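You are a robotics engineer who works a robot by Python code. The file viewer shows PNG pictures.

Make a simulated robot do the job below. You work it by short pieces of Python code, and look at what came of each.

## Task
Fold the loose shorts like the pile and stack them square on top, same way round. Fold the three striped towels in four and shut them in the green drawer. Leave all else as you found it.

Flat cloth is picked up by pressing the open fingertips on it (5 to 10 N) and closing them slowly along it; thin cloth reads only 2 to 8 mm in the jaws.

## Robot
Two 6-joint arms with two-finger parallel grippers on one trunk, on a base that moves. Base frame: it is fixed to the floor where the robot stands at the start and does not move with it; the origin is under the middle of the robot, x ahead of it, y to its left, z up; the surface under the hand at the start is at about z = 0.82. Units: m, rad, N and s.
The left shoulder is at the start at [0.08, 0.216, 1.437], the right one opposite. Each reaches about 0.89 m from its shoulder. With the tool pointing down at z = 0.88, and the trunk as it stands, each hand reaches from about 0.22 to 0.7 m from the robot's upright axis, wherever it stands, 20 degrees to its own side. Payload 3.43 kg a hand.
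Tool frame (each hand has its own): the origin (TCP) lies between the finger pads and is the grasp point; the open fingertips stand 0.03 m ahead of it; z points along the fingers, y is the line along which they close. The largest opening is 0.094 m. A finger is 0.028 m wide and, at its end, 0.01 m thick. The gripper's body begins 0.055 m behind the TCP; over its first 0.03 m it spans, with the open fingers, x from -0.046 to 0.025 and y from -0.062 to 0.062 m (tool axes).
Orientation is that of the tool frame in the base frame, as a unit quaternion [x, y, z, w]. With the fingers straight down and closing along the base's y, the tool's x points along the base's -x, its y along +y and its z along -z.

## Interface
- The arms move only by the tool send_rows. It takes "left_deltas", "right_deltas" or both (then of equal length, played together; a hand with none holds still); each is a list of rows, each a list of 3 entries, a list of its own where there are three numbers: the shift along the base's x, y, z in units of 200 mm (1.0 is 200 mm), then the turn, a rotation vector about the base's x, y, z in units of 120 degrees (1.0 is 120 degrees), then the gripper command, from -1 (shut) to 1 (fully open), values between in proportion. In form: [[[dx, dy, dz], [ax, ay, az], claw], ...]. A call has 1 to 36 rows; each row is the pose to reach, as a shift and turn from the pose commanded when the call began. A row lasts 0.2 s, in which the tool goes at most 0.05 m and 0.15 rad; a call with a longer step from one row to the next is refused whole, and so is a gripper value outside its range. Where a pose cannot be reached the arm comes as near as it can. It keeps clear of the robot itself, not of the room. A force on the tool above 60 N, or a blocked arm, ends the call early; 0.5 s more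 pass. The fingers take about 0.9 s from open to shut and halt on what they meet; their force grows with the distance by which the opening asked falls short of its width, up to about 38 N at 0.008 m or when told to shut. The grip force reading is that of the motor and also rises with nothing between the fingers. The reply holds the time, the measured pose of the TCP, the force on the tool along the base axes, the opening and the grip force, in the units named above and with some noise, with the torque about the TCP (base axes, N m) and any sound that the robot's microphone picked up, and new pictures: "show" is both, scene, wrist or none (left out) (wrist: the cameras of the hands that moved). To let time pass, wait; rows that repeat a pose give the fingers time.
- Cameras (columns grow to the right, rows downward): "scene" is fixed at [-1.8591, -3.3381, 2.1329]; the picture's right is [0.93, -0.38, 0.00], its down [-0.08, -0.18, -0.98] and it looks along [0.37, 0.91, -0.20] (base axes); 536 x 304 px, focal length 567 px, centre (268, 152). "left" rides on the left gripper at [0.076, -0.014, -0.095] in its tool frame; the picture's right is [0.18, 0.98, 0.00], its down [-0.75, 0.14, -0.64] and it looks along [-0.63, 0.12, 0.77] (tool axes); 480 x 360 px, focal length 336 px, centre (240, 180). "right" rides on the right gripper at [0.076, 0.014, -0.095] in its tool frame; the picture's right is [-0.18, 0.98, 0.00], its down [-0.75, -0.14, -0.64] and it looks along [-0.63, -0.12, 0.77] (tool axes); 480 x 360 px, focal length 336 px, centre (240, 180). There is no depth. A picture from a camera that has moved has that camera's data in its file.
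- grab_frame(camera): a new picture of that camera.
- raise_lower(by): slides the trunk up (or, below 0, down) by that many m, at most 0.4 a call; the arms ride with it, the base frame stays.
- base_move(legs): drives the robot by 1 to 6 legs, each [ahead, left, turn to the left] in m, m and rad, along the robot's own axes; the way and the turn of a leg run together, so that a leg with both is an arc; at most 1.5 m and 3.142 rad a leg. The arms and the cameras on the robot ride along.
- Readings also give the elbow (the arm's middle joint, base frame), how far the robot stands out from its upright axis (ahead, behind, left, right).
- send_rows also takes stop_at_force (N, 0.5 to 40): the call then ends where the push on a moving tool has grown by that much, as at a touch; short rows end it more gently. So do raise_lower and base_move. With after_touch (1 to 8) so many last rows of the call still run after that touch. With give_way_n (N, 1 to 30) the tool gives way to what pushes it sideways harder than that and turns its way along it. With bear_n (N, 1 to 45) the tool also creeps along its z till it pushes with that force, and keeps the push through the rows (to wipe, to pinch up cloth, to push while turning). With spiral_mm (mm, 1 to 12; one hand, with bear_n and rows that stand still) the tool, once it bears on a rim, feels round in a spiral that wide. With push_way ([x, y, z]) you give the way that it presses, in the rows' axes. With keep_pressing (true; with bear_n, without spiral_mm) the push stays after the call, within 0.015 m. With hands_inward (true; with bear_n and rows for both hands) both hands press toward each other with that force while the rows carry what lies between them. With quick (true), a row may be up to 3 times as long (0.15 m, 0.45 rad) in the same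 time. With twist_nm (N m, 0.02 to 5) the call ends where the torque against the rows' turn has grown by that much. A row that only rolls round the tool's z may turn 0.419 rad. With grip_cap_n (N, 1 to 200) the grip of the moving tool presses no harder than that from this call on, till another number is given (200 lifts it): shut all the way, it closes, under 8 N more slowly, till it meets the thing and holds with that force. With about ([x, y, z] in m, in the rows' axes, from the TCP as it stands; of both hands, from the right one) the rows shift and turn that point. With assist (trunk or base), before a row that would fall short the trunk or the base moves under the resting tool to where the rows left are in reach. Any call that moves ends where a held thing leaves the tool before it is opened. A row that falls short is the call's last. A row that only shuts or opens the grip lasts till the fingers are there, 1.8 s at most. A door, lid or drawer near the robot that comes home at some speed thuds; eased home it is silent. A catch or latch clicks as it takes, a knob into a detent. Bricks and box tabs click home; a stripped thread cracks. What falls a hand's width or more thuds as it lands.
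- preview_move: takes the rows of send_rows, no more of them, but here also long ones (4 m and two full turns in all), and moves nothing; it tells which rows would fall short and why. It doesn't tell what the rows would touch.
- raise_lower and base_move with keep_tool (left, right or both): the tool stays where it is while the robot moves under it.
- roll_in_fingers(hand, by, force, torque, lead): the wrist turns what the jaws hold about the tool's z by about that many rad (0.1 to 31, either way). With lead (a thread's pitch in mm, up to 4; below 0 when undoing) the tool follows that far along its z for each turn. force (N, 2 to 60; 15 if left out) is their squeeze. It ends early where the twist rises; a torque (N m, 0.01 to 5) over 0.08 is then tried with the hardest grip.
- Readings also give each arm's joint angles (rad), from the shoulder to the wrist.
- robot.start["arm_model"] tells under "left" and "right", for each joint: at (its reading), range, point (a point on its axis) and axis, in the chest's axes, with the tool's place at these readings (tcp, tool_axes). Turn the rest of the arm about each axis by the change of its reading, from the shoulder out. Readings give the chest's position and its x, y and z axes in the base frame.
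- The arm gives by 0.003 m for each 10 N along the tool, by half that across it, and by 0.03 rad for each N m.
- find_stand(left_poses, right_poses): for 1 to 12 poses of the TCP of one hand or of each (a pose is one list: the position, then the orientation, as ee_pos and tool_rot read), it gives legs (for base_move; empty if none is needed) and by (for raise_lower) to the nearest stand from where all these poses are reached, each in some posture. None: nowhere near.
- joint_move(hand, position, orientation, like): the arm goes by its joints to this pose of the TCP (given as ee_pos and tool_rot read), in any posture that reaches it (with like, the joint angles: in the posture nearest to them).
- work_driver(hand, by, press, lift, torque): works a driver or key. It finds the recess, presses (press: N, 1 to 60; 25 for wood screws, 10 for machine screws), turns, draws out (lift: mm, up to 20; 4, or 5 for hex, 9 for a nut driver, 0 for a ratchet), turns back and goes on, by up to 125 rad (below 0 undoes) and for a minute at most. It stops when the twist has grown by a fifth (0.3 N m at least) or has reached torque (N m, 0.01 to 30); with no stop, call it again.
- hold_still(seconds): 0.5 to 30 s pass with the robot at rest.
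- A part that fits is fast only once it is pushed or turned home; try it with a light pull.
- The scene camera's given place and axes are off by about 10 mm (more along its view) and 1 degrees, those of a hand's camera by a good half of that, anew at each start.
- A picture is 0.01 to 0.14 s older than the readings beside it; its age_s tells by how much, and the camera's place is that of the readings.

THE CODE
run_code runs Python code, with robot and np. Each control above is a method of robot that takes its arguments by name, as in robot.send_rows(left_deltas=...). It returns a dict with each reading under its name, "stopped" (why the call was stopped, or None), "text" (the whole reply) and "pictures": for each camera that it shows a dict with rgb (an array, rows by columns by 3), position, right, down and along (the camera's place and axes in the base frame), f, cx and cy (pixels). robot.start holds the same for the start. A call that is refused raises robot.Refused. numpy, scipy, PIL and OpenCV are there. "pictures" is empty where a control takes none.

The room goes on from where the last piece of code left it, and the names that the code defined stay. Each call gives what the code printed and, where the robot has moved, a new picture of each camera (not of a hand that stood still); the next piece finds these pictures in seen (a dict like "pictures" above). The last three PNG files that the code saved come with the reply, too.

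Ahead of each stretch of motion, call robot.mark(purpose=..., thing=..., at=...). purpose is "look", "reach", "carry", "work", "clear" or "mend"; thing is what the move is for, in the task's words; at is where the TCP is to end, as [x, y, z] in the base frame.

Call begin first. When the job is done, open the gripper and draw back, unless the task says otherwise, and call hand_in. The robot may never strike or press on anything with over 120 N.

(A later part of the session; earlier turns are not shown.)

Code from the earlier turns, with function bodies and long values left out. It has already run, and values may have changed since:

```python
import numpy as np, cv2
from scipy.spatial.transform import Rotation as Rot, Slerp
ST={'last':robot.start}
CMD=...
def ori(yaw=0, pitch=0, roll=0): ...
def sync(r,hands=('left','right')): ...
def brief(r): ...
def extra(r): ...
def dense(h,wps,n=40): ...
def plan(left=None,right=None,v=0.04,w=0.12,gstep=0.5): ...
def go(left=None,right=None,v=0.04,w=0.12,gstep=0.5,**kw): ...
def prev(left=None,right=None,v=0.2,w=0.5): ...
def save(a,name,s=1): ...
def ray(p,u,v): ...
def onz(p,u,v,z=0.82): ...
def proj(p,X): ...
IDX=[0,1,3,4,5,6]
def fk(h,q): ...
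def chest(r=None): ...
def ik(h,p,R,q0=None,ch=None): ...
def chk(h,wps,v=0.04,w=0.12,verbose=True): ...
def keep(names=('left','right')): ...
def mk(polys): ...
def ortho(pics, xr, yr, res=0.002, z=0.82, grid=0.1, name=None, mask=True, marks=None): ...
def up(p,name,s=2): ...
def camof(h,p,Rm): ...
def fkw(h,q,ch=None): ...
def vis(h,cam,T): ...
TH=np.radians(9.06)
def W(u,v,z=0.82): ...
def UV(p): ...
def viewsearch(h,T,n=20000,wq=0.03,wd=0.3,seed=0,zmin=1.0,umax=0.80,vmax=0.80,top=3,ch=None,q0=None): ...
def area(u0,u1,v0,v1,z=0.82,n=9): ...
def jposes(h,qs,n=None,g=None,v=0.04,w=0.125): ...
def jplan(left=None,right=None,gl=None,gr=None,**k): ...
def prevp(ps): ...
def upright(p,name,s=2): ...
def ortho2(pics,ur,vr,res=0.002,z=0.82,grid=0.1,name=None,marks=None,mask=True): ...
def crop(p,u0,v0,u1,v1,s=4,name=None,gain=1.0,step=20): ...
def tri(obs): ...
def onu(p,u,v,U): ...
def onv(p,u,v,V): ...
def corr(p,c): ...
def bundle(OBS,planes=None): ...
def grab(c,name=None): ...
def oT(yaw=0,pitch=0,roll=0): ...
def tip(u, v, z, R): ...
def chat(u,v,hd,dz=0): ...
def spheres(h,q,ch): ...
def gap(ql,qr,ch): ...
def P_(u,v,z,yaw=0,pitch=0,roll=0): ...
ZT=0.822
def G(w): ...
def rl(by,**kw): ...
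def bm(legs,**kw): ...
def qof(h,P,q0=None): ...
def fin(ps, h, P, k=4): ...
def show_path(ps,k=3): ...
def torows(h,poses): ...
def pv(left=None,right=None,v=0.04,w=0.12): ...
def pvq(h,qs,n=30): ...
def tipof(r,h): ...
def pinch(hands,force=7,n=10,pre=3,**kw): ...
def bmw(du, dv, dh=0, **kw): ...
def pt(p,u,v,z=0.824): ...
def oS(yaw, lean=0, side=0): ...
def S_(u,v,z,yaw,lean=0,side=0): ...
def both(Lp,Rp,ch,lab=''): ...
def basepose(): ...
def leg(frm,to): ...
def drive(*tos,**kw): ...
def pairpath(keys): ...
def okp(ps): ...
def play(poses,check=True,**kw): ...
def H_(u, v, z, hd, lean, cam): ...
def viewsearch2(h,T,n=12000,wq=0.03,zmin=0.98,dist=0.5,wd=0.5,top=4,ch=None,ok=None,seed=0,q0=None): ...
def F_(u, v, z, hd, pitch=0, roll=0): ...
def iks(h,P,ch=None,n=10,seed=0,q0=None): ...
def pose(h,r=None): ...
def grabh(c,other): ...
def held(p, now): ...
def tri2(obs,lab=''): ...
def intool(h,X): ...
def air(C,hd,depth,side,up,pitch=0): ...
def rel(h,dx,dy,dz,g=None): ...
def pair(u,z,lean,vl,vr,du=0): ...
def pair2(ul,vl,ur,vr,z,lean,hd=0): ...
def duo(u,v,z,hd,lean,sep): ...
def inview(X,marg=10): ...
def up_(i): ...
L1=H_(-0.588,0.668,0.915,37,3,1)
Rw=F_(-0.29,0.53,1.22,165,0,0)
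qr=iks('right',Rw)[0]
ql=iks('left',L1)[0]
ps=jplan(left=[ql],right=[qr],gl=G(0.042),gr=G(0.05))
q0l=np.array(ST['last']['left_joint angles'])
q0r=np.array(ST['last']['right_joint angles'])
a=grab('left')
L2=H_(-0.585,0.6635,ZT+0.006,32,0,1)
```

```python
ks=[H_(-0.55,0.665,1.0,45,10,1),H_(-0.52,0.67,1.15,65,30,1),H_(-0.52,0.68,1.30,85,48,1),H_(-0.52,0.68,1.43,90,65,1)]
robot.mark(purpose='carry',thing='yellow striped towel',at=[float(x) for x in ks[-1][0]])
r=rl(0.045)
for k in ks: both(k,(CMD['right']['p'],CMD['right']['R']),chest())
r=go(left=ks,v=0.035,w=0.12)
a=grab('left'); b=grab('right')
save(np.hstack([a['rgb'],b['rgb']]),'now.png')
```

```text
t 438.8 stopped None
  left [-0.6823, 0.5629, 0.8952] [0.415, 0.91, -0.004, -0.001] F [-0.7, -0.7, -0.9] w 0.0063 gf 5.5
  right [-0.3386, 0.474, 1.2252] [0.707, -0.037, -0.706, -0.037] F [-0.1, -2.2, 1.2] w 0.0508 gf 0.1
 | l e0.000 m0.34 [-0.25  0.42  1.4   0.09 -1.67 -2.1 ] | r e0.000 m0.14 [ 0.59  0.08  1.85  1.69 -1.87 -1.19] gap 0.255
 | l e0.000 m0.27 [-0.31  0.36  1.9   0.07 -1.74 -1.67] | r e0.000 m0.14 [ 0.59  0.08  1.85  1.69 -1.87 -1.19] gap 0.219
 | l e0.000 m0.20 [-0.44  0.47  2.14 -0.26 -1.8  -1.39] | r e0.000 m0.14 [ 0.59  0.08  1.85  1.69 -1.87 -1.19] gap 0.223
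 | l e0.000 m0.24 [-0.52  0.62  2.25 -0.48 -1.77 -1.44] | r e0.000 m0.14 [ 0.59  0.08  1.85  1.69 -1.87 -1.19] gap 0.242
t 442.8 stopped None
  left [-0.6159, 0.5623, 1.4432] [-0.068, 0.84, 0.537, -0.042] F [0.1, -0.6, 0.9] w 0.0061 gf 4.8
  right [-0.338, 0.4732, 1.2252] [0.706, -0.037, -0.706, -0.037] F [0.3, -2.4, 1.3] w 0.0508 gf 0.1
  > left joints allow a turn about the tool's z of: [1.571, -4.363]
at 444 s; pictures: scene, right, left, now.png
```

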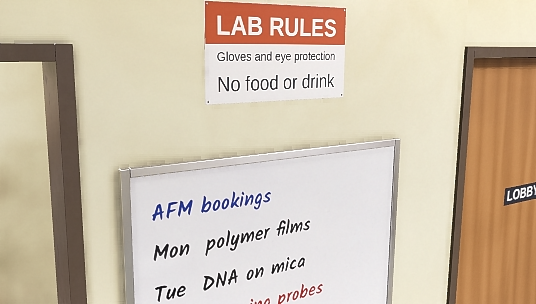

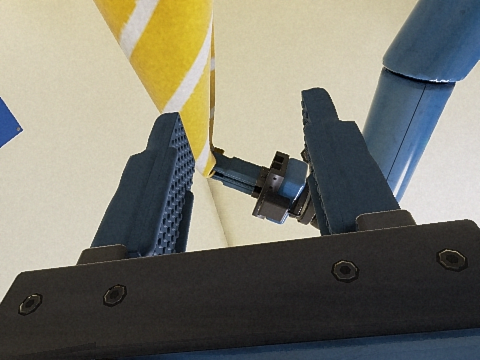

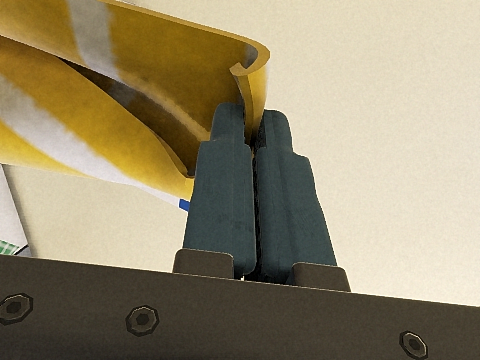

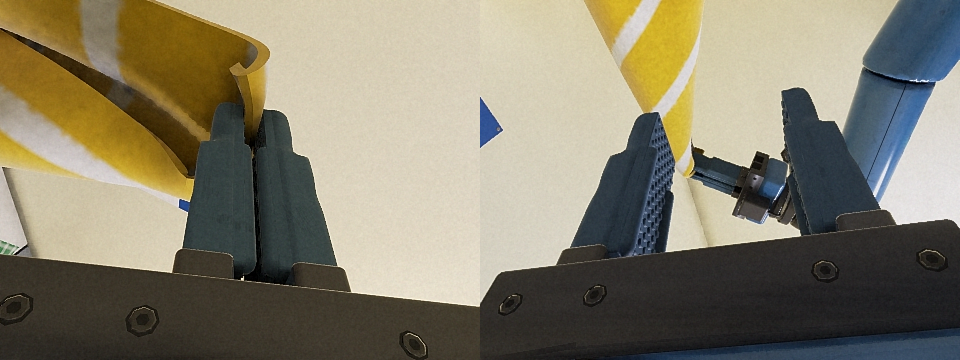

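```python
pl0=a; pl0['hold']=pose('left'); pr0=b; pr0['hold']=pose('left')
ch=chest(); res=[]
ql0=np.array(ST['last']['left_joint angles']); qr0=np.array(ST['last']['right_joint angles'])
print(np.round(ql0[IDX],2))
for u in(-0.55,-0.62,-0.69):
  for v in(0.62,0.70):
    for z,lean in((1.48,60),(1.50,80),(1.56,85)):
      for hd in(170,190):
        P=H_(u,v,z,hd,lean,1)
        s=iks('left',P,n=5)
        if not s: continue
        ql=s[0]
        for rh in(100,125):
            Rr=F_(u+0.02,v-0.04,z-0.24,rh,0,0)
            q,e,m=ik('right',Rr[0],Rr[1],np.array([-0.6,0.2,0,1.6,0,0,0]),ch)
            if e<1.5e-3 and q[0]>-0.96: res.append((gap(ql,q,ch),u,v,z,lean,hd,rh,np.round(ql[IDX],2),np.round(q[IDX],2)))
res.sort(key=lambda x:-x[0])
for x in res[:25]: print(x)
```

```text
[-0.52  0.62  2.25 -0.48 -1.77 -1.43]
(np.float64(0.02613568715516154), -0.55, 0.7, 1.56, 85, 170, 125, array([-0.65,  1.24,  0.96, -1.79, -2.  , -0.66]), array([-0.38,  0.09,  2.17,  0.35, -0.71, -0.27]))
(np.float64(0.013673671305706195), -0.62, 0.7, 1.5, 80, 170, 125, array([-0.55,  1.04,  1.26, -1.69, -1.96, -0.72]), array([-0.56,  0.09,  1.95,  0.11, -0.47, -0.1 ]))
(np.float64(-0.001166250382772356), -0.55, 0.7, 1.56, 85, 170, 100, array([-0.65,  1.24,  0.96, -1.79, -2.  , -0.66]), array([-0.67,  0.12,  2.12, -0.72, -0.82,  0.54]))
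(np.float64(-0.003288751335839231), -0.62, 0.7, 1.5, 80, 170, 100, array([-0.55,  1.04,  1.26, -1.69, -1.96, -0.72]), array([-0.81,  0.17,  1.85, -1.04, -0.76,  0.89]))
(np.float64(-0.008113014548563356), -0.69, 0.7, 1.5, 80, 170, 100, array([-0.44,  0.97,  1.44, -1.65, -1.88, -0.82]), array([-0.92,  0.31,  1.65, -1.18, -0.83,  1.02]))
(np.float64(-0.018356983830803773), -0.62, 0.7, 1.56, 85, 170, 125, array([-0.55,  1.12,  1.23, -1.78, -1.9 , -0.8 ]), array([-0.56,  0.17,  2.06,  0.08, -0.66, -0.06]))
(np.float64(-0.022420565522593867), -0.69, 0.7, 1.56, 85, 170, 100, array([-0.44,  1.05,  1.42, -1.73, -1.81, -0.9 ]), array([-0.92,  0.37,  1.76, -1.05, -0.9 ,  0.82]))
(np.float64(-0.02443057486879071), -0.69, 0.7, 1.5, 80, 170, 125, array([-0.44,  0.97,  1.44, -1.65, -1.88, -0.82]), array([-0.7 ,  0.2 ,  1.81, -0.22, -0.45,  0.2 ]))
(np.float64(-0.029446066517875506), -0.62, 0.7, 1.56, 85, 170, 100, array([-0.55,  1.12,  1.23, -1.78, -1.9 , -0.8 ]), array([-0.81,  0.24,  1.96, -0.9 , -0.87,  0.69]))
(np.float64(-0.03041138758631643), -0.55, 0.62, 1.56, 85, 170, 125, array([-0.73,  1.07,  1.36, -1.95, -1.99, -0.91]), array([-0.5 , -0.1 ,  2.38,  0.17, -0.71, -0.13]))
(np.float64(-0.04316973024821318), -0.62, 0.62, 1.5, 80, 170, 125, array([-0.63,  0.9 ,  1.6 , -1.83, -1.98, -0.94]), array([-0.7 , -0.08,  2.14, -0.19, -0.5 ,  0.17]))
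(np.float64(-0.05346469262033387), -0.55, 0.62, 1.56, 85, 170, 100, array([-0.73,  1.07,  1.36, -1.95, -1.99, -0.91]), array([-0.85, -0.02,  2.3 , -0.89, -0.93,  0.64]))
(np.float64(-0.05966835391637383), -0.69, 0.7, 1.56, 85, 170, 125, array([-0.44,  1.05,  1.42, -1.73, -1.81, -0.9 ]), array([-0.7 ,  0.27,  1.92, -0.16, -0.62,  0.13]))
(np.float64(-0.07428030990885835), -0.69, 0.62, 1.5, 80, 170, 125, array([-0.51,  0.83,  1.77, -1.77, -1.89, -1.03]), array([-0.85,  0.05,  2.  , -0.49, -0.53,  0.43]))
(np.float64(-0.07654228546381368), -0.62, 0.62, 1.56, 85, 170, 125, array([-0.63,  0.98,  1.58, -1.91, -1.89, -1.02]), array([-0.7 ,  0.  ,  2.26, -0.14, -0.7 ,  0.11]))
(np.float64(-0.09335418018222193), -0.69, 0.62, 1.56, 85, 170, 125, array([-0.51,  0.92,  1.75, -1.83, -1.8 , -1.11]), array([-0.85,  0.13,  2.11, -0.38, -0.71,  0.29]))
at 444 s; pictures: none, as the robot has not moved
```

```python
def roll(P,deg): return (P[0],P[1]*Rot.from_euler('z',deg,degrees=True))
for z,v,lean in((1.50,0.70,65),(1.50,0.72,60),(1.48,0.72,58)):
    P=H_(-0.54,v,z,80,lean,1)
    for d in(0,-150,150):
        Pp=roll(P,d); s=iks('left',Pp,n=4); print(z,v,lean,d,[np.round(q[IDX],2) for q in s[:2]], 'cam dir',np.round(Rot.from_euler('z',-TH).apply(Pp[1].apply([1,0,0])),2))
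```

```text
1.5 0.7 65 0 [array([-0.35,  0.82,  2.22, -0.17, -1.91, -1.55])] cam dir [-0.98  0.17 -0.  ]
1.5 0.7 65 -150 [array([-0.35,  0.82,  2.22, -0.17, -1.91,  1.07])] cam dir [ 0.82 -0.36 -0.45]
1.5 0.7 65 150 [array([-0.35,  0.82,  2.22, -0.17, -1.91,  2.11])] cam dir [0.89 0.06 0.45]
1.5 0.72 60 0 [array([-0.33,  0.89,  2.11, -0.14, -1.95, -1.55])] cam dir [-0.98  0.17 -0.  ]
1.5 0.72 60 -150 [array([-0.33,  0.89,  2.11, -0.14, -1.95,  1.07])] cam dir [ 0.81 -0.4  -0.43]
1.5 0.72 60 150 [array([-0.33,  0.89,  2.11, -0.14, -1.95,  2.12])] cam dir [0.9  0.1  0.43]
1.48 0.72 58 0 [array([-0.33,  0.86,  2.1 , -0.14, -1.95, -1.54])] cam dir [-0.98  0.17  0.  ]
1.48 0.72 58 -150 [array([-0.33,  0.86,  2.1 , -0.14, -1.95,  1.08])] cam dir [ 0.81 -0.41 -0.42]
1.48 0.72 58 150 [array([-0.33,  0.86,  2.1 , -0.14, -1.95,  2.12])] cam dir [0.9  0.11 0.42]
at 444 s; pictures: none, as the robot has not moved
```

```python
P=H_(-0.53,0.69,1.50,85,67,1)
robot.mark(purpose='work',thing='yellow striped towel',at=[float(x) for x in P[0]])
r=go(left=[roll(P,-70),roll(P,-140)],v=0.03,w=0.14)
a=grab('left'); b=grab('right'); a['hold']=pose('left'); b['hold']=pose('left')
save(np.hstack([a['rgb'],b['rgb']]),'now.png')
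```

```text
t 449.6 stopped None
  left [-0.63, 0.5705, 1.5121] [0.796, -0.255, -0.205, -0.51] F [-2.4, -2.0, 1.7] w 0.0059 gf 4.4
  right [-0.3382, 0.4733, 1.2253] [-0.706, 0.037, 0.706, 0.037] F [0.3, -2.2, 1.4] w 0.0508 gf 0.1
  > left joints allow a turn about the tool's z of: [3.84, -2.094]
at 451 s; pictures: scene, left, now.png
```

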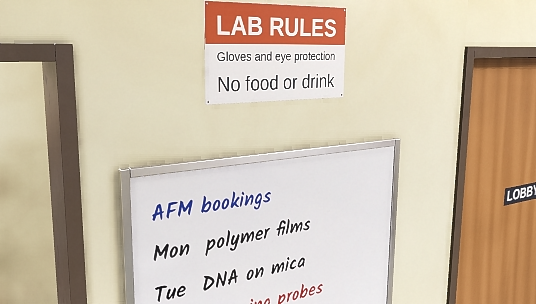

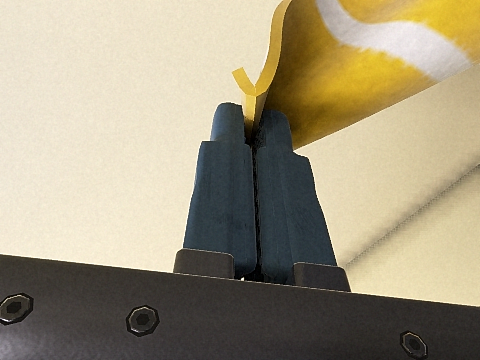

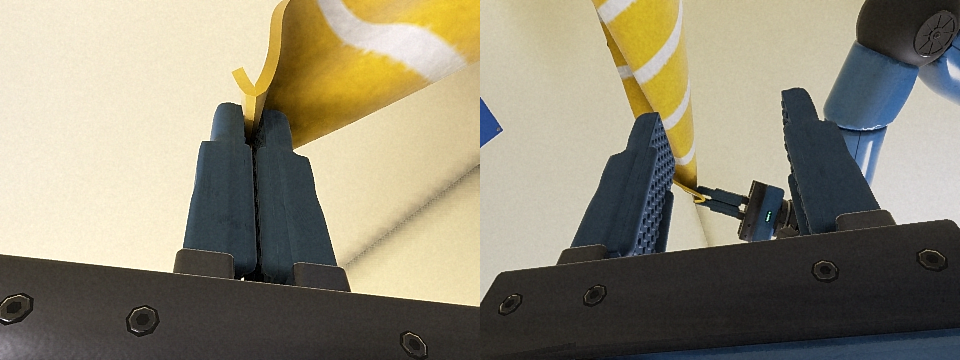

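```python
im=crop(b,80,0,280,220,4,gain=1.3); save(im,'c.png')
def upr(p,name,s=2.2,gain=1.2):
    im=np.asarray(p['rgb'])[::-1,::-1]; im=cv2.resize(im,None,fx=s,fy=s,interpolation=cv2.INTER_CUBIC); save(np.clip(255*(im/255.)**(1/gain),0,255).astype(np.uint8),name)
upr(b,'c2.png')
for z in(1.2,1.25,1.3,1.4): print(z,proj(b,W(-0.53,0.70,z)))
```

```text
1.2 (array([141.07579315, -12.10908292]), np.float64(0.3570868481951674))
1.25 (array([156.72212555,  36.13559867]), np.float64(0.38849826379787894))
1.3 (array([170.02760478,  77.1623769 ]), np.float64(0.4199096794005905))
1.4 (array([191.44383621, 143.19825292]), np.float64(0.4827325106060134))
at 451 s; pictures: c.png, c2.png
```

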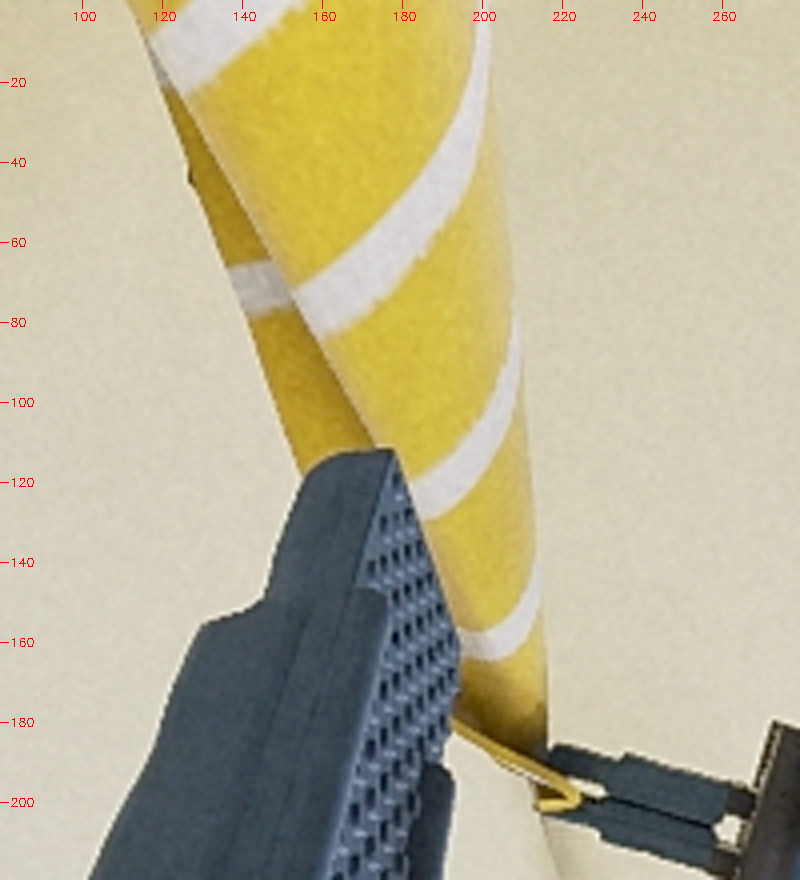

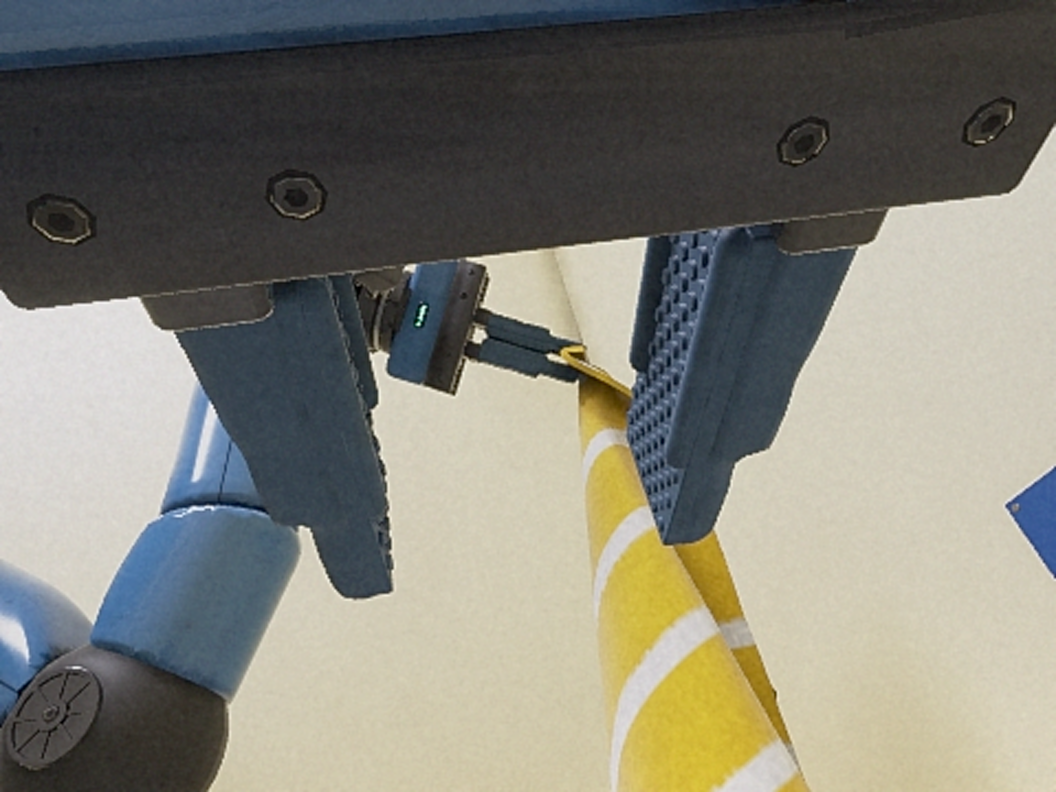

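```python
for (u,v,z,hd,lean) in[(-0.53,0.62,1.51,0,75),(-0.52,0.60,1.52,-10,80),(-0.52,0.64,1.51,10,72),(-0.50,0.60,1.52,-15,85)]:
    Pp=roll(H_(u,v,z,hd,lean,1),-140); s=iks('left',Pp,n=4)
    for q in s[:1]:
        pts=fkw('left',q,chest())[2]
        print((u,v,z,hd,lean),np.round(q[IDX],2),'elbow',np.round(UV(pts[2]),2),'wrist',np.round(UV(pts[4]),2),'gap',round(gap(q,np.array(ST['last']['right_joint angles']),chest()),3))
print(np.round(np.array(ST['last']['left_joint angles'])[IDX],2))
```

```text
(-0.53, 0.62, 1.51, 0, 75) [ 0.12  0.87  1.83  1.57 -1.86  0.41] elbow [-0.74  0.45] wrist [-0.76  0.62] gap 0.321
(-0.52, 0.6, 1.52, -10, 80) [ 0.1   0.87  1.75  1.72 -1.86  0.36] elbow [-0.73  0.45] wrist [-0.75  0.64] gap 0.321
(-0.52, 0.64, 1.51, 10, 72) [ 0.09  0.87  1.9   1.38 -1.83  0.49] elbow [-0.73  0.45] wrist [-0.74  0.6 ] gap 0.321
(-0.5, 0.6, 1.52, -15, 85) [ 0.05  0.86  1.68  1.78 -1.82  0.29] elbow [-0.72  0.45] wrist [-0.73  0.66] gap 0.321
[-0.44  0.8   2.24 -0.34 -1.88  0.92]
at 451 s; pictures: none, as the robot has not moved
```

```python
Pp=roll(H_(-0.53,0.60,1.52,-5,78,1),-140); ql=iks('left',Pp,n=4)[0]
ps=jplan(left=[ql],w=0.11); fin(ps,'left',Pp); show_path(ps,2)
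robot.mark(purpose='work',thing='yellow striped towel',at=[float(x) for x in Pp[0]])
r=play(ps)
```

```text
left 16 [[-0.52, 0.7, 1.49], [-0.5, 0.71, 1.48], [-0.49, 0.71, 1.48], [-0.48, 0.7, 1.47], [-0.47, 0.68, 1.47], [-0.48, 0.66, 1.48], [-0.49, 0.64, 1.49], [-0.52, 0.61, 1.51]]
t 456.5 stopped None
  left [-0.6476, 0.5067, 1.5265] [-0.356, 0.692, -0.243, 0.579] F [2.1, -0.6, 0.6] w 0.0059 gf 3.8
  right [-0.3383, 0.4732, 1.2253] [-0.706, 0.037, 0.706, 0.037] F [0.5, -2.3, 1.4] w 0.0508 gf 0.1
  > left joints allow a turn about the tool's z of: [3.316, -2.443]
at 457 s; pictures: scene, left
```

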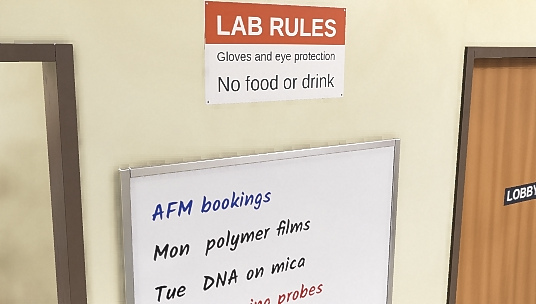

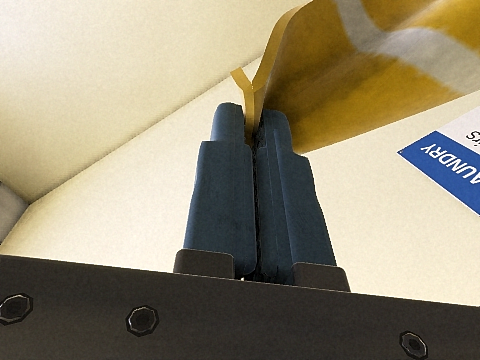

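```python
b2=grab('right'); b2['hold']=pose('left'); upr(b2,'c2.png')
```

```text
at 460 s; pictures: c2.png
```

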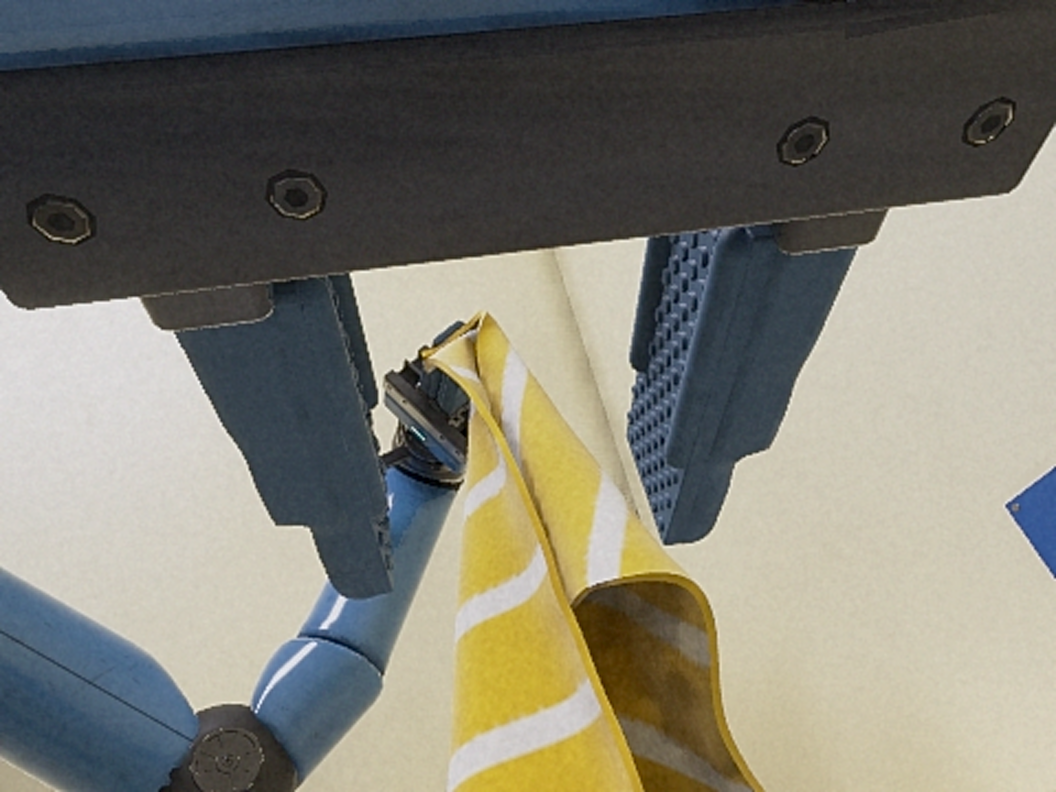

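```python
crop(b2,120,0,300,220,4,'c.png',gain=1.3)
Tp=pose('left')[0]+0.035*pose('left')[1].apply([0,0,1])
def sph(p,u,v,c,R):
    d=ray(p,u,v); o=np.array(p['position'])-c; B=o@d; D=B*B-(o@o-R*R)
    if D<0: return None
    return [np.round(np.r_[UV(np.array(p['position'])+t*d),(np.array(p['position'])+t*d)[2]],3) for t in(-B-np.sqrt(D),-B+np.sqrt(D))]
for R in(0.24,0.26): print(R,sph(b2,219,84,Tp,R),sph(b2,165,95,Tp,R+0.005))
print(np.round(UV(b2['position']),3),b2['position'][2])
hb=held(b,pose('left'))
tri2([(hb,137,70),(b2,232,108)],'long edge st3?'); tri2([(hb,137,70),(b2,211,45)],'long edge st4?')
```

```text
0.24 [array([-0.47 ,  0.612,  1.286]), array([-0.695,  0.707,  1.387])] [array([-0.467,  0.675,  1.293]), array([-0.611,  0.768,  1.363])]
0.26 [array([-0.442,  0.6  ,  1.273]), array([-0.723,  0.72 ,  1.4  ])] [array([-0.433,  0.653,  1.277]), array([-0.646,  0.79 ,  1.379])]
[-0.168  0.483] 1.1492532614134119
long edge st3? [-0.476   0.6069  1.3125] [[-0.3, 3.3], [-1.9, -3.3]]
long edge st4? [-0.4867  0.6082  1.2791] [[-2.0, -24.7], [14.5, 25.7]]
at 460 s; pictures: c.png
```

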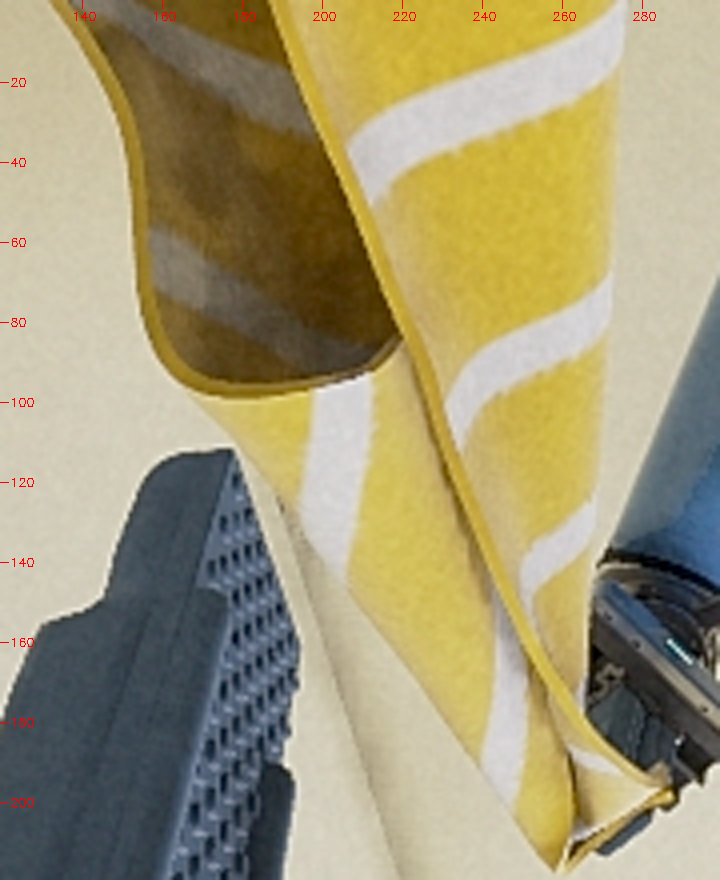

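```python
for (u,v,z,hd,lean,ro) in[(-0.55,0.66,1.52,50,70,-245),(-0.55,0.66,1.52,60,70,-250),(-0.55,0.68,1.50,60,62,-250),(-0.55,0.68,1.50,75,64,-245)]:
    Pp=roll(H_(u,v,z,hd,lean,1),ro); s=iks('left',Pp,n=6)
    print((u,v,z,hd,lean,ro),[np.round(q[IDX],2) for q in s[:2]])
```

```text
(-0.55, 0.66, 1.52, 50, 70, -245) [array([-0.03,  0.81,  2.29,  0.67, -1.89,  2.68])]
(-0.55, 0.66, 1.52, 60, 70, -250) [array([-0.13,  0.81,  2.35,  0.4 , -1.94,  2.8 ])]
(-0.55, 0.68, 1.5, 60, 62, -250) [array([-0.13,  0.85,  2.24,  0.38, -2.01,  2.77])]
(-0.55, 0.68, 1.5, 75, 64, -245) [array([-0.29,  0.82,  2.29, -0.02, -2.  ,  2.71])]
at 460 s; pictures: none, as the robot has not moved
```

```python
Pp=roll(H_(-0.55,0.66,1.52,50,72,1),-250); ql=iks('left',Pp,n=6)[0]; print(np.round(ql,2))
ps=jplan(left=[ql],w=0.13); fin(ps,'left',Pp); show_path(ps,3)
robot.mark(purpose='work',thing='yellow striped towel',at=[float(x) for x in Pp[0]])
r=play(ps)
import time; time.sleep(1.5)
b3=grab('right'); b3['hold']=pose('left'); upr(b3,'c2.png')
```

```text
[-0.02  0.79  0.    2.3   0.67 -1.85  2.76]
left 19 [[-0.53, 0.6, 1.52], [-0.52, 0.62, 1.51], [-0.52, 0.63, 1.5], [-0.52, 0.64, 1.5], [-0.53, 0.65, 1.51], [-0.54, 0.66, 1.51], [-0.55, 0.66, 1.52]]
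t 465.2 stopped None
  left [-0.6618, 0.5406, 1.53] [0.762, 0.273, 0.455, -0.372] F [1.1, -0.9, 0.4] w 0.004 gf 38.0
  right [-0.3385, 0.4732, 1.2254] [-0.706, 0.037, 0.706, 0.037] F [0.4, -2.2, 1.3] w 0.0508 gf 0.2
  > left joints allow a turn about the tool's z of: [5.76, -0.175]
at 468 s; pictures: scene, left, c2.png
```

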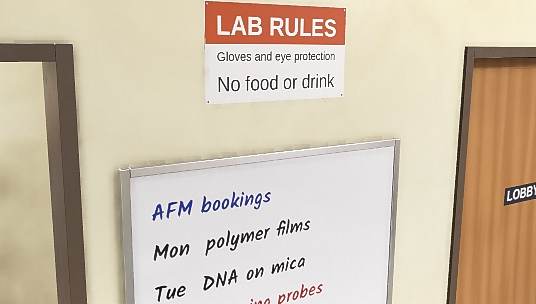

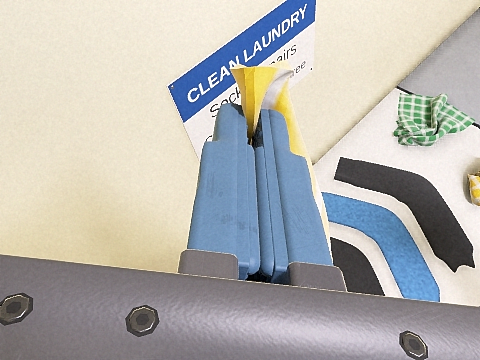

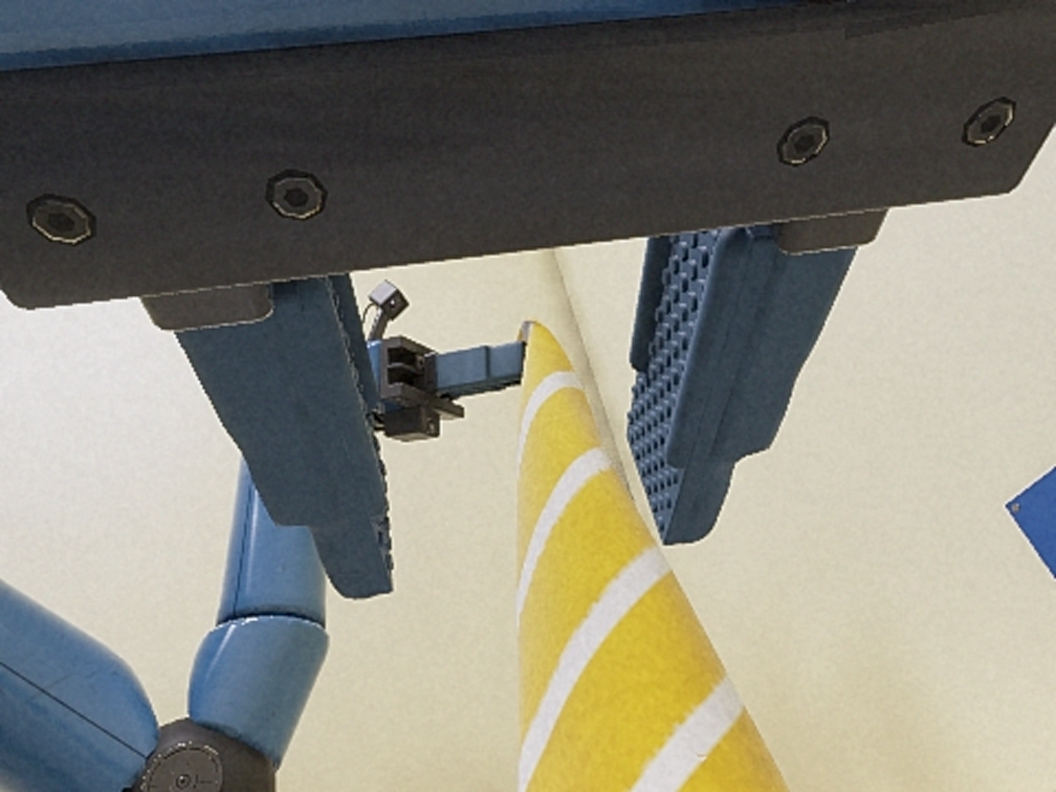

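```python
Pp=roll(H_(-0.55,0.64,1.52,50,74,1),-80); ql=iks('left',Pp,n=6)[0]; print(np.round(ql,2))
Rw=F_(-0.33,0.54,1.17,160,0,0); qr=iks('right',Rw)[0]; print(np.round(qr,2))
ps=jplan(left=[ql],right=[qr],w=0.14); fin(ps,'left',Pp); fin(ps,'right',Rw); show_path(ps,4)
robot.mark(purpose='mend',thing='yellow striped towel',at=[float(x) for x in Pp[0]])
r=play(ps)
time.sleep(1.5)
b4=grab('right'); b4['hold']=pose('left'); upr(b4,'c2.png')
```

```text
[-0.02  0.75  0.    2.38  0.68 -1.84 -0.18]
[ 0.48 -0.03  0.    1.8   1.6  -1.7  -1.37]
left 22 [[-0.55, 0.66, 1.52], [-0.55, 0.66, 1.52], [-0.55, 0.65, 1.52], [-0.55, 0.65, 1.52], [-0.55, 0.64, 1.52], [-0.55, 0.64, 1.52]]
right 22 [[-0.29, 0.53, 1.22], [-0.3, 0.53, 1.21], [-0.31, 0.54, 1.2], [-0.31, 0.54, 1.19], [-0.32, 0.54, 1.18], [-0.33, 0.54, 1.17]]
t 473.8 stopped None
  left [-0.6586, 0.5206, 1.5283] [-0.334, 0.726, 0.343, 0.494] F [0.2, -2.0, -0.3] w 0.0038 gf 37.6
  right [-0.3817, 0.4745, 1.1703] [0.704, -0.067, -0.704, -0.067] F [0.0, -1.0, 0.9] w 0.0508 gf 0.0
  > left joints allow a turn about the tool's z of: [2.793, -3.142]
  > right joints allow a turn about the tool's z of: [4.363, -1.571]
at 476 s; pictures: scene, right, left, c2.png
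```

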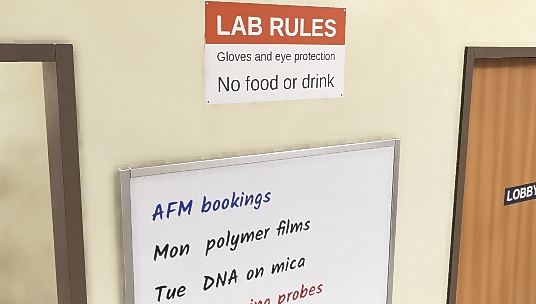

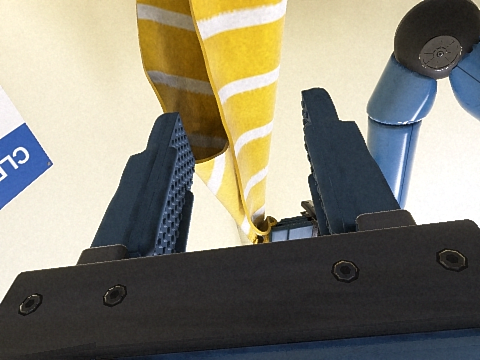

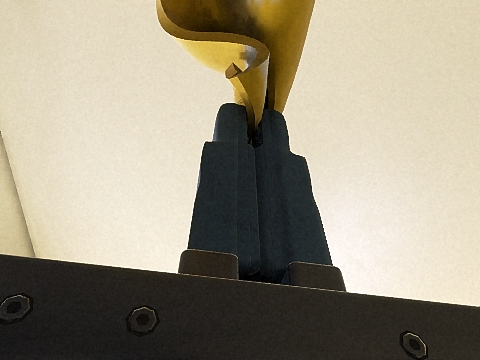

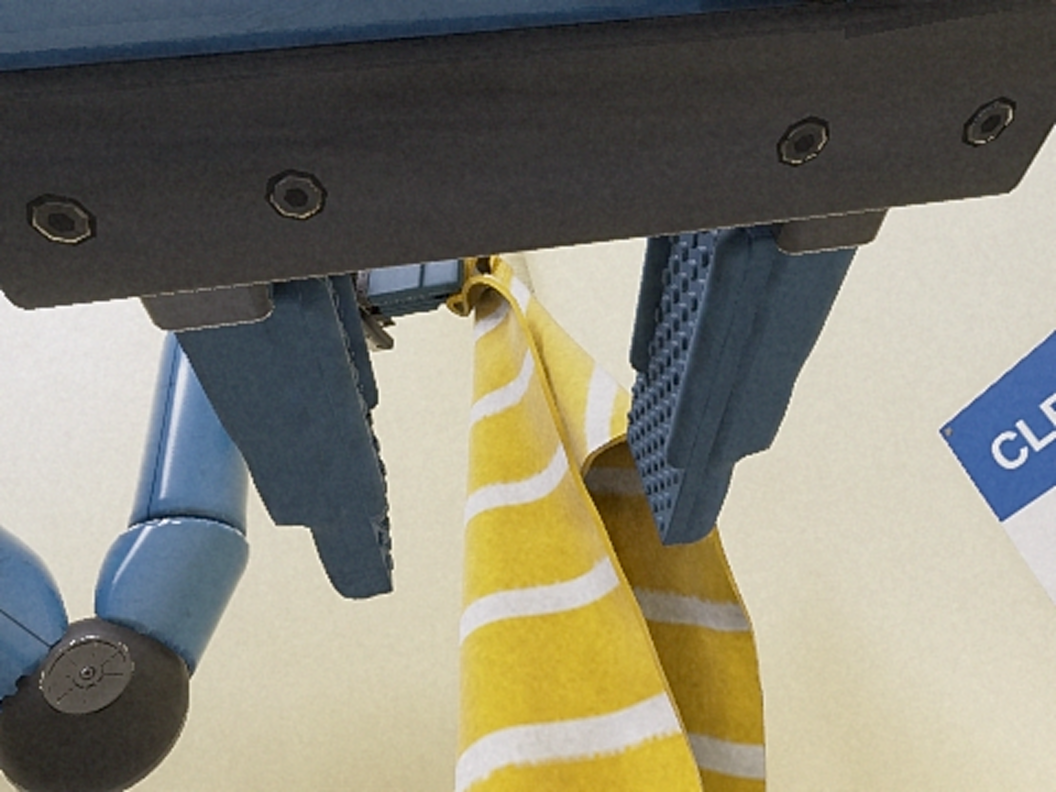

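```python
crop(b4,120,0,300,240,4,'c.png',gain=1.3)
Tp=pose('left')[0]+0.035*pose('left')[1].apply([0,0,1])
print(sph(b4,175,36,Tp,0.295),sph(b4,200,98,Tp,0.226))
for hd in(170,178,185):
    Rw=F_(-0.40,0.64,1.19,hd,0,0); print(hd,[np.round(q[IDX],2) for q in iks('right',Rw,n=3)[:1]])
    Rw=F_(-0.49,0.66,1.22,hd,0,0); print(hd,[np.round(q[IDX],2) for q in iks('right',Rw,n=3)[:1]])
```

```text
None None
170 [array([ 0.22,  0.28,  1.47,  1.58, -1.62, -1.39])]
170 [array([ 0.02,  0.32,  1.51,  1.53, -1.42, -1.31])]
178 [array([ 0.22,  0.38,  1.32,  1.6 , -1.75, -1.43])]
178 [array([ 0.03,  0.41,  1.37,  1.57, -1.56, -1.36])]
185 [array([ 0.2 ,  0.47,  1.18,  1.6 , -1.86, -1.48])]
185 [array([ 0.03,  0.5 ,  1.22,  1.59, -1.68, -1.41])]
at 476 s; pictures: c.png
```

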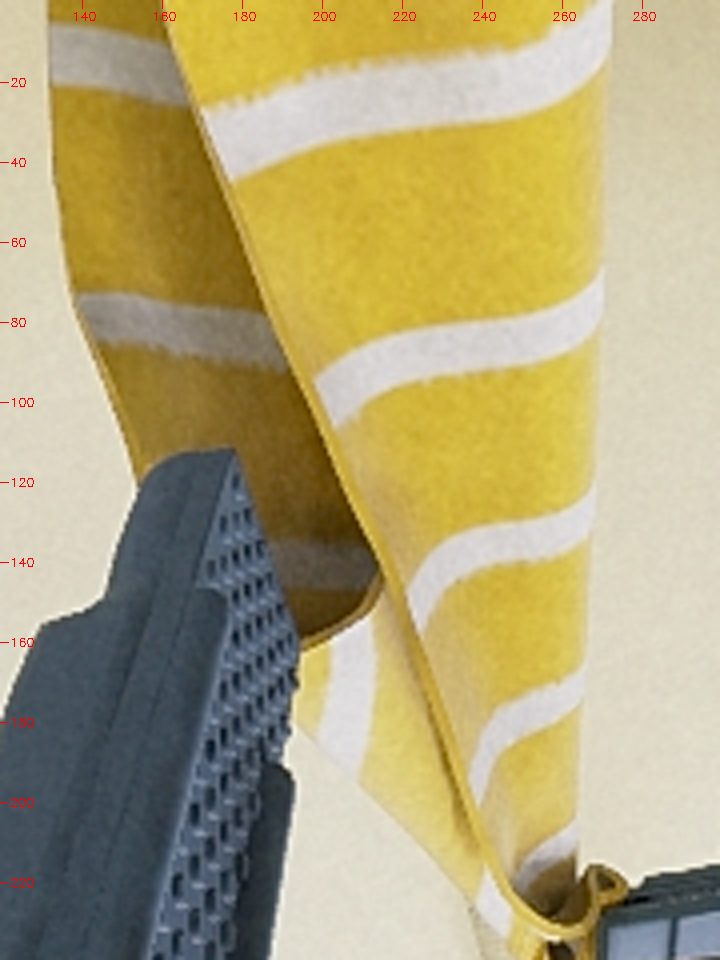

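```python
print(sph(b4,175,36,Tp,0.365),sph(b4,200,98,Tp,0.295))
Rw=F_(-0.385,0.675,1.17,186,0,0); print([np.round(q[IDX],2) for q in iks('right',Rw,n=3)[:1]])
robot.mark(purpose='reach',thing='yellow striped towel',at=[float(x) for x in Rw[0]])
r=go(right=[Rw],v=0.035)
b5=grab('right'); b5['hold']=pose('left'); upr(b5,'c2.png'); crop(b5,120,0,360,240,4,'c.png',gain=1.3)
```

```text
[array([-0.453,  0.639,  1.166]), array([-0.72 ,  0.814,  1.246])] [array([-0.476,  0.647,  1.232]), array([-0.739,  0.812,  1.371])]
[array([ 0.21,  0.64,  0.84,  1.54, -1.89, -1.67])]
t 479.2 stopped None
  left [-0.6586, 0.5202, 1.5289] [-0.335, 0.726, 0.342, 0.494] F [-0.4, -1.8, 0.3] w 0.0038 gf 38.6
  right [-0.4573, 0.6128, 1.1703] [-0.699, -0.094, 0.703, -0.093] F [-0.1, -1.6, -0.1] w 0.0508 gf 0.1
  > right joints allow a turn about the tool's z of: [4.538, -1.222]
at 480 s; pictures: scene, right, c2.png, c.png
```

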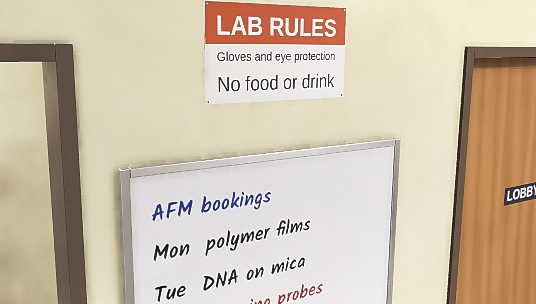

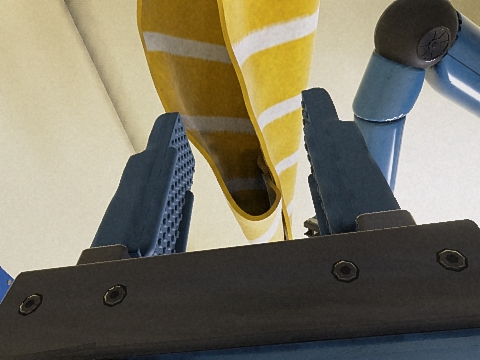

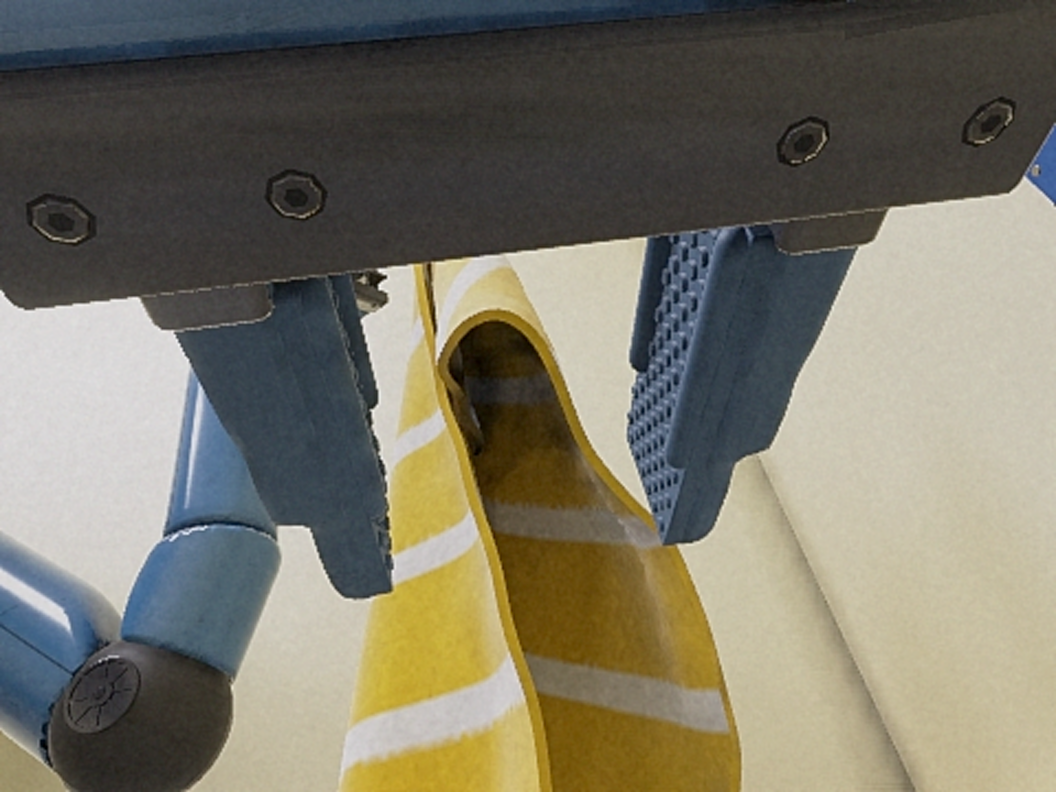

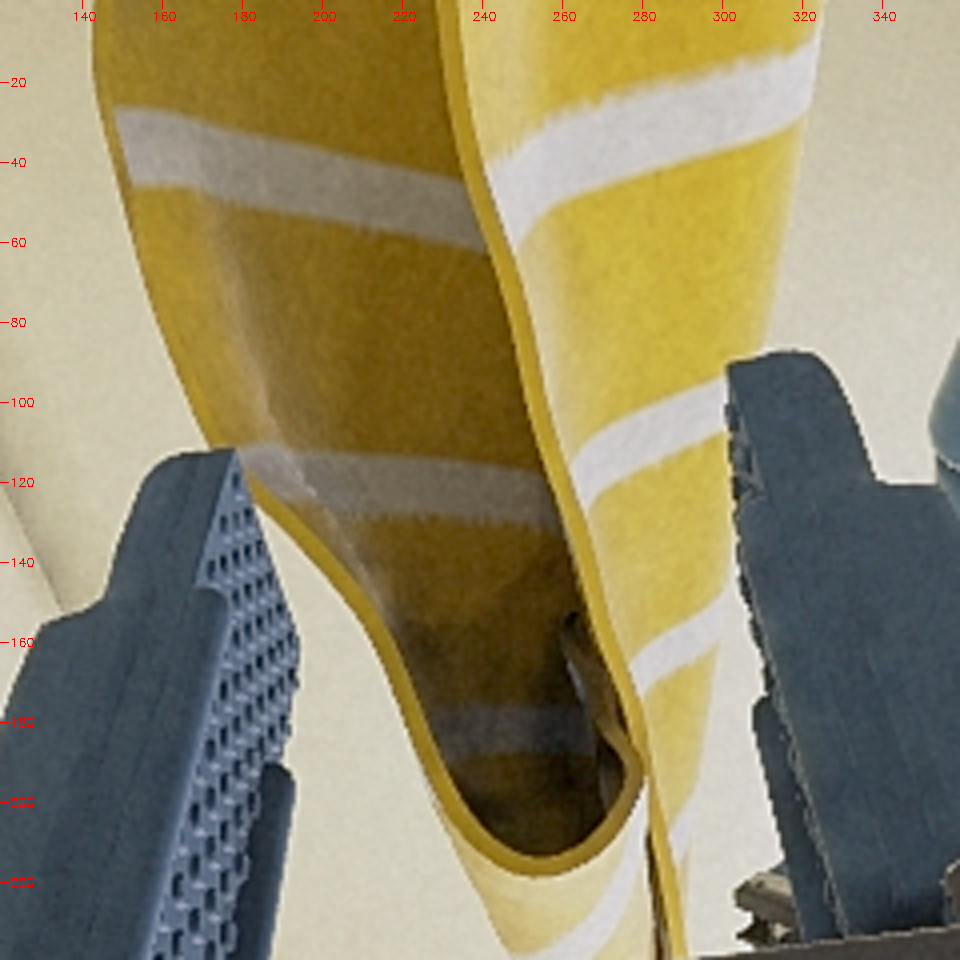

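```python
X6=tri2([(b4,173,36),(b5,241,51)],'st6'); X5=tri2([(b4,199,100),(b5,262,121)],'st5'); X4=tri2([(b4,222,152),(b5,277,169)],'st4')
tri2([(b4,132,12),(b5,149,36)],'far1'); tri2([(b4,139,77),(b5,178,116)],'far2')
# stripe 6 mid points to get the flap's direction
for (u,v) in[(190,30),(200,26),(220,23),(240,22)]:
    d=ray(b4,u,v); o=np.array(b4['position'])
    best=min(((np.min([np.linalg.norm(proj(b5,o+t*d)[0]-np.array(q)) for q in[(245,50),(250,45),(255,41),(260,38),(265,36),(270,34),(280,31),(290,28),(300,26),(310,23),(320,20)]]),t) for t in np.linspace(0.18,0.42,200)))
    X=o+best[1]*d; print((u,v),round(best[0],1),np.round(np.r_[UV(X),X[2]],3))
```

```text
st6 [-0.4888  0.6644  1.174 ] [[-0.3, -3.1], [0.6, 4.0]]
st5 [-0.4932  0.6574  1.2371] [[0.2, -5.7], [1.0, 7.1]]
st4 [-0.5021  0.6494  1.3027] [[0.8, -9.4], [2.0, 11.3]]
far1 [-0.5239  0.7279  1.1593] [[-0.3, -1.5], [0.5, 1.9]]
far2 [-0.4902  0.7203  1.2123] [[-0.1, -2.8], [0.6, 3.7]]
(190, 30) 0.6 [-0.513  0.66   1.18 ]
(200, 26) 0.3 [-0.524  0.655  1.18 ]
(220, 23) 0.6 [-0.555  0.648  1.188]
(240, 22) 0.7 [-0.589  0.639  1.198]
at 480 s; pictures: none, as the robot has not moved
```

```python
R1=F_(-0.455,0.668,1.205,190,0,0); R2=F_(-0.521,0.656,1.205,190,0,0)
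robot.mark(purpose='reach',thing='yellow striped towel',at=[float(x) for x in R2[0]])
r=go(right=[R1,R2],v=0.025)
b6=grab('right'); upr(b6,'c2.png')
```

```text
t 483.4 stopped None
  left [-0.6587, 0.5205, 1.5287] [-0.336, 0.726, 0.343, 0.493] F [0.4, -1.3, 2.0] w 0.0038 gf 38.3
  right [-0.5896, 0.5745, 1.2052] [-0.697, -0.115, 0.698, -0.118] F [0.5, -1.7, 1.2] w 0.0508 gf 0.1
  > right joints allow a turn about the tool's z of: [4.363, -1.396]
at 484 s; pictures: scene, right, c2.png
```

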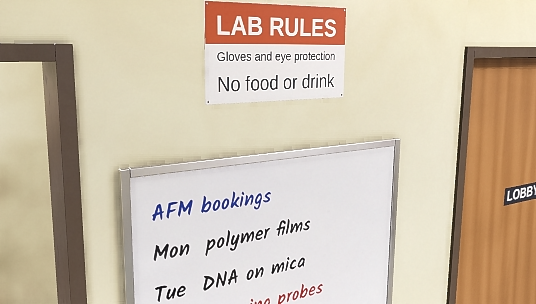

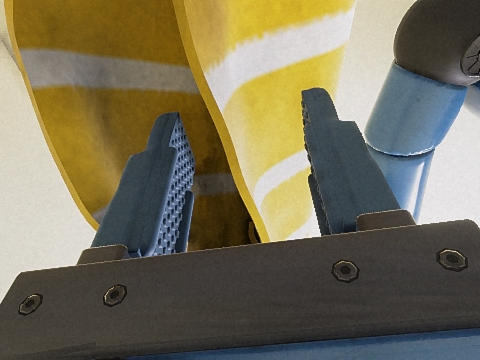

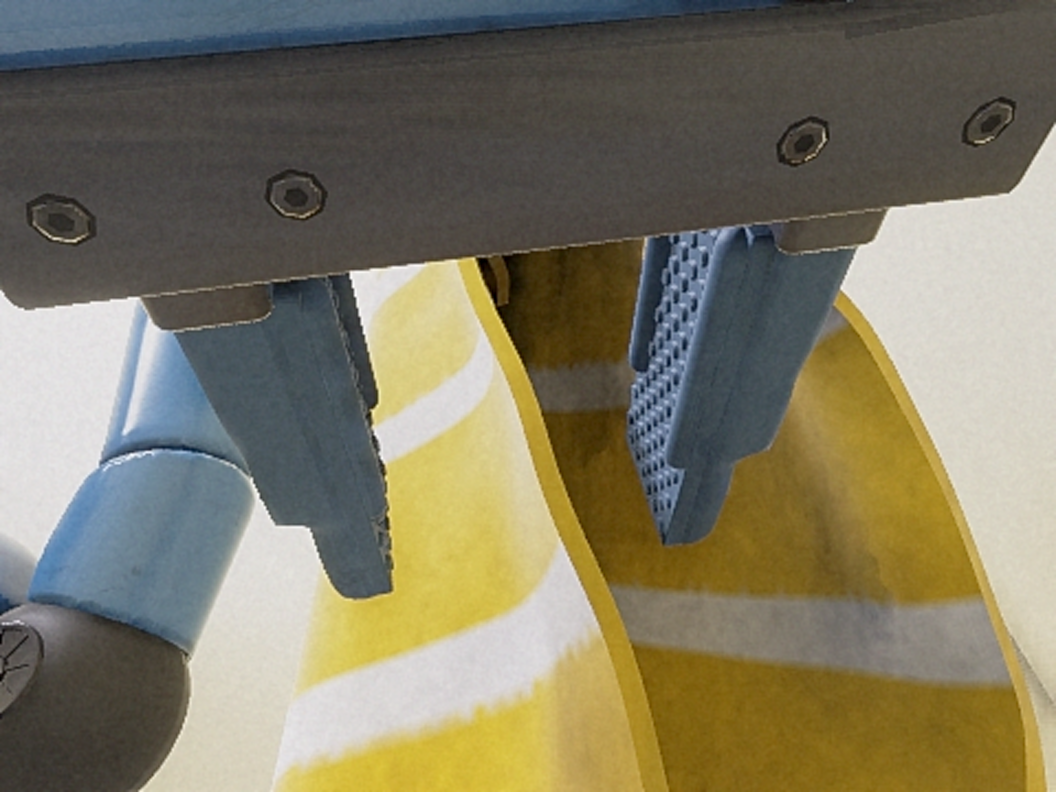

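```python
X6=tri2([(b5,241,51),(b6,213,87)],'st6'); X5=tri2([(b5,262,121),(b6,255,198)],'st5')
print(tipof(ST['last'],'right'))
```

```text
st6 [-0.5107  0.6631  1.1787] [[0.2, 0.0], [-0.3, -0.0]]
st5 [-0.5205  0.6554  1.2462] [[-0.3, 0.0], [0.5, -0.1]]
[-0.5213  0.655   1.2053]
at 484 s; pictures: none, as the robot has not moved
```

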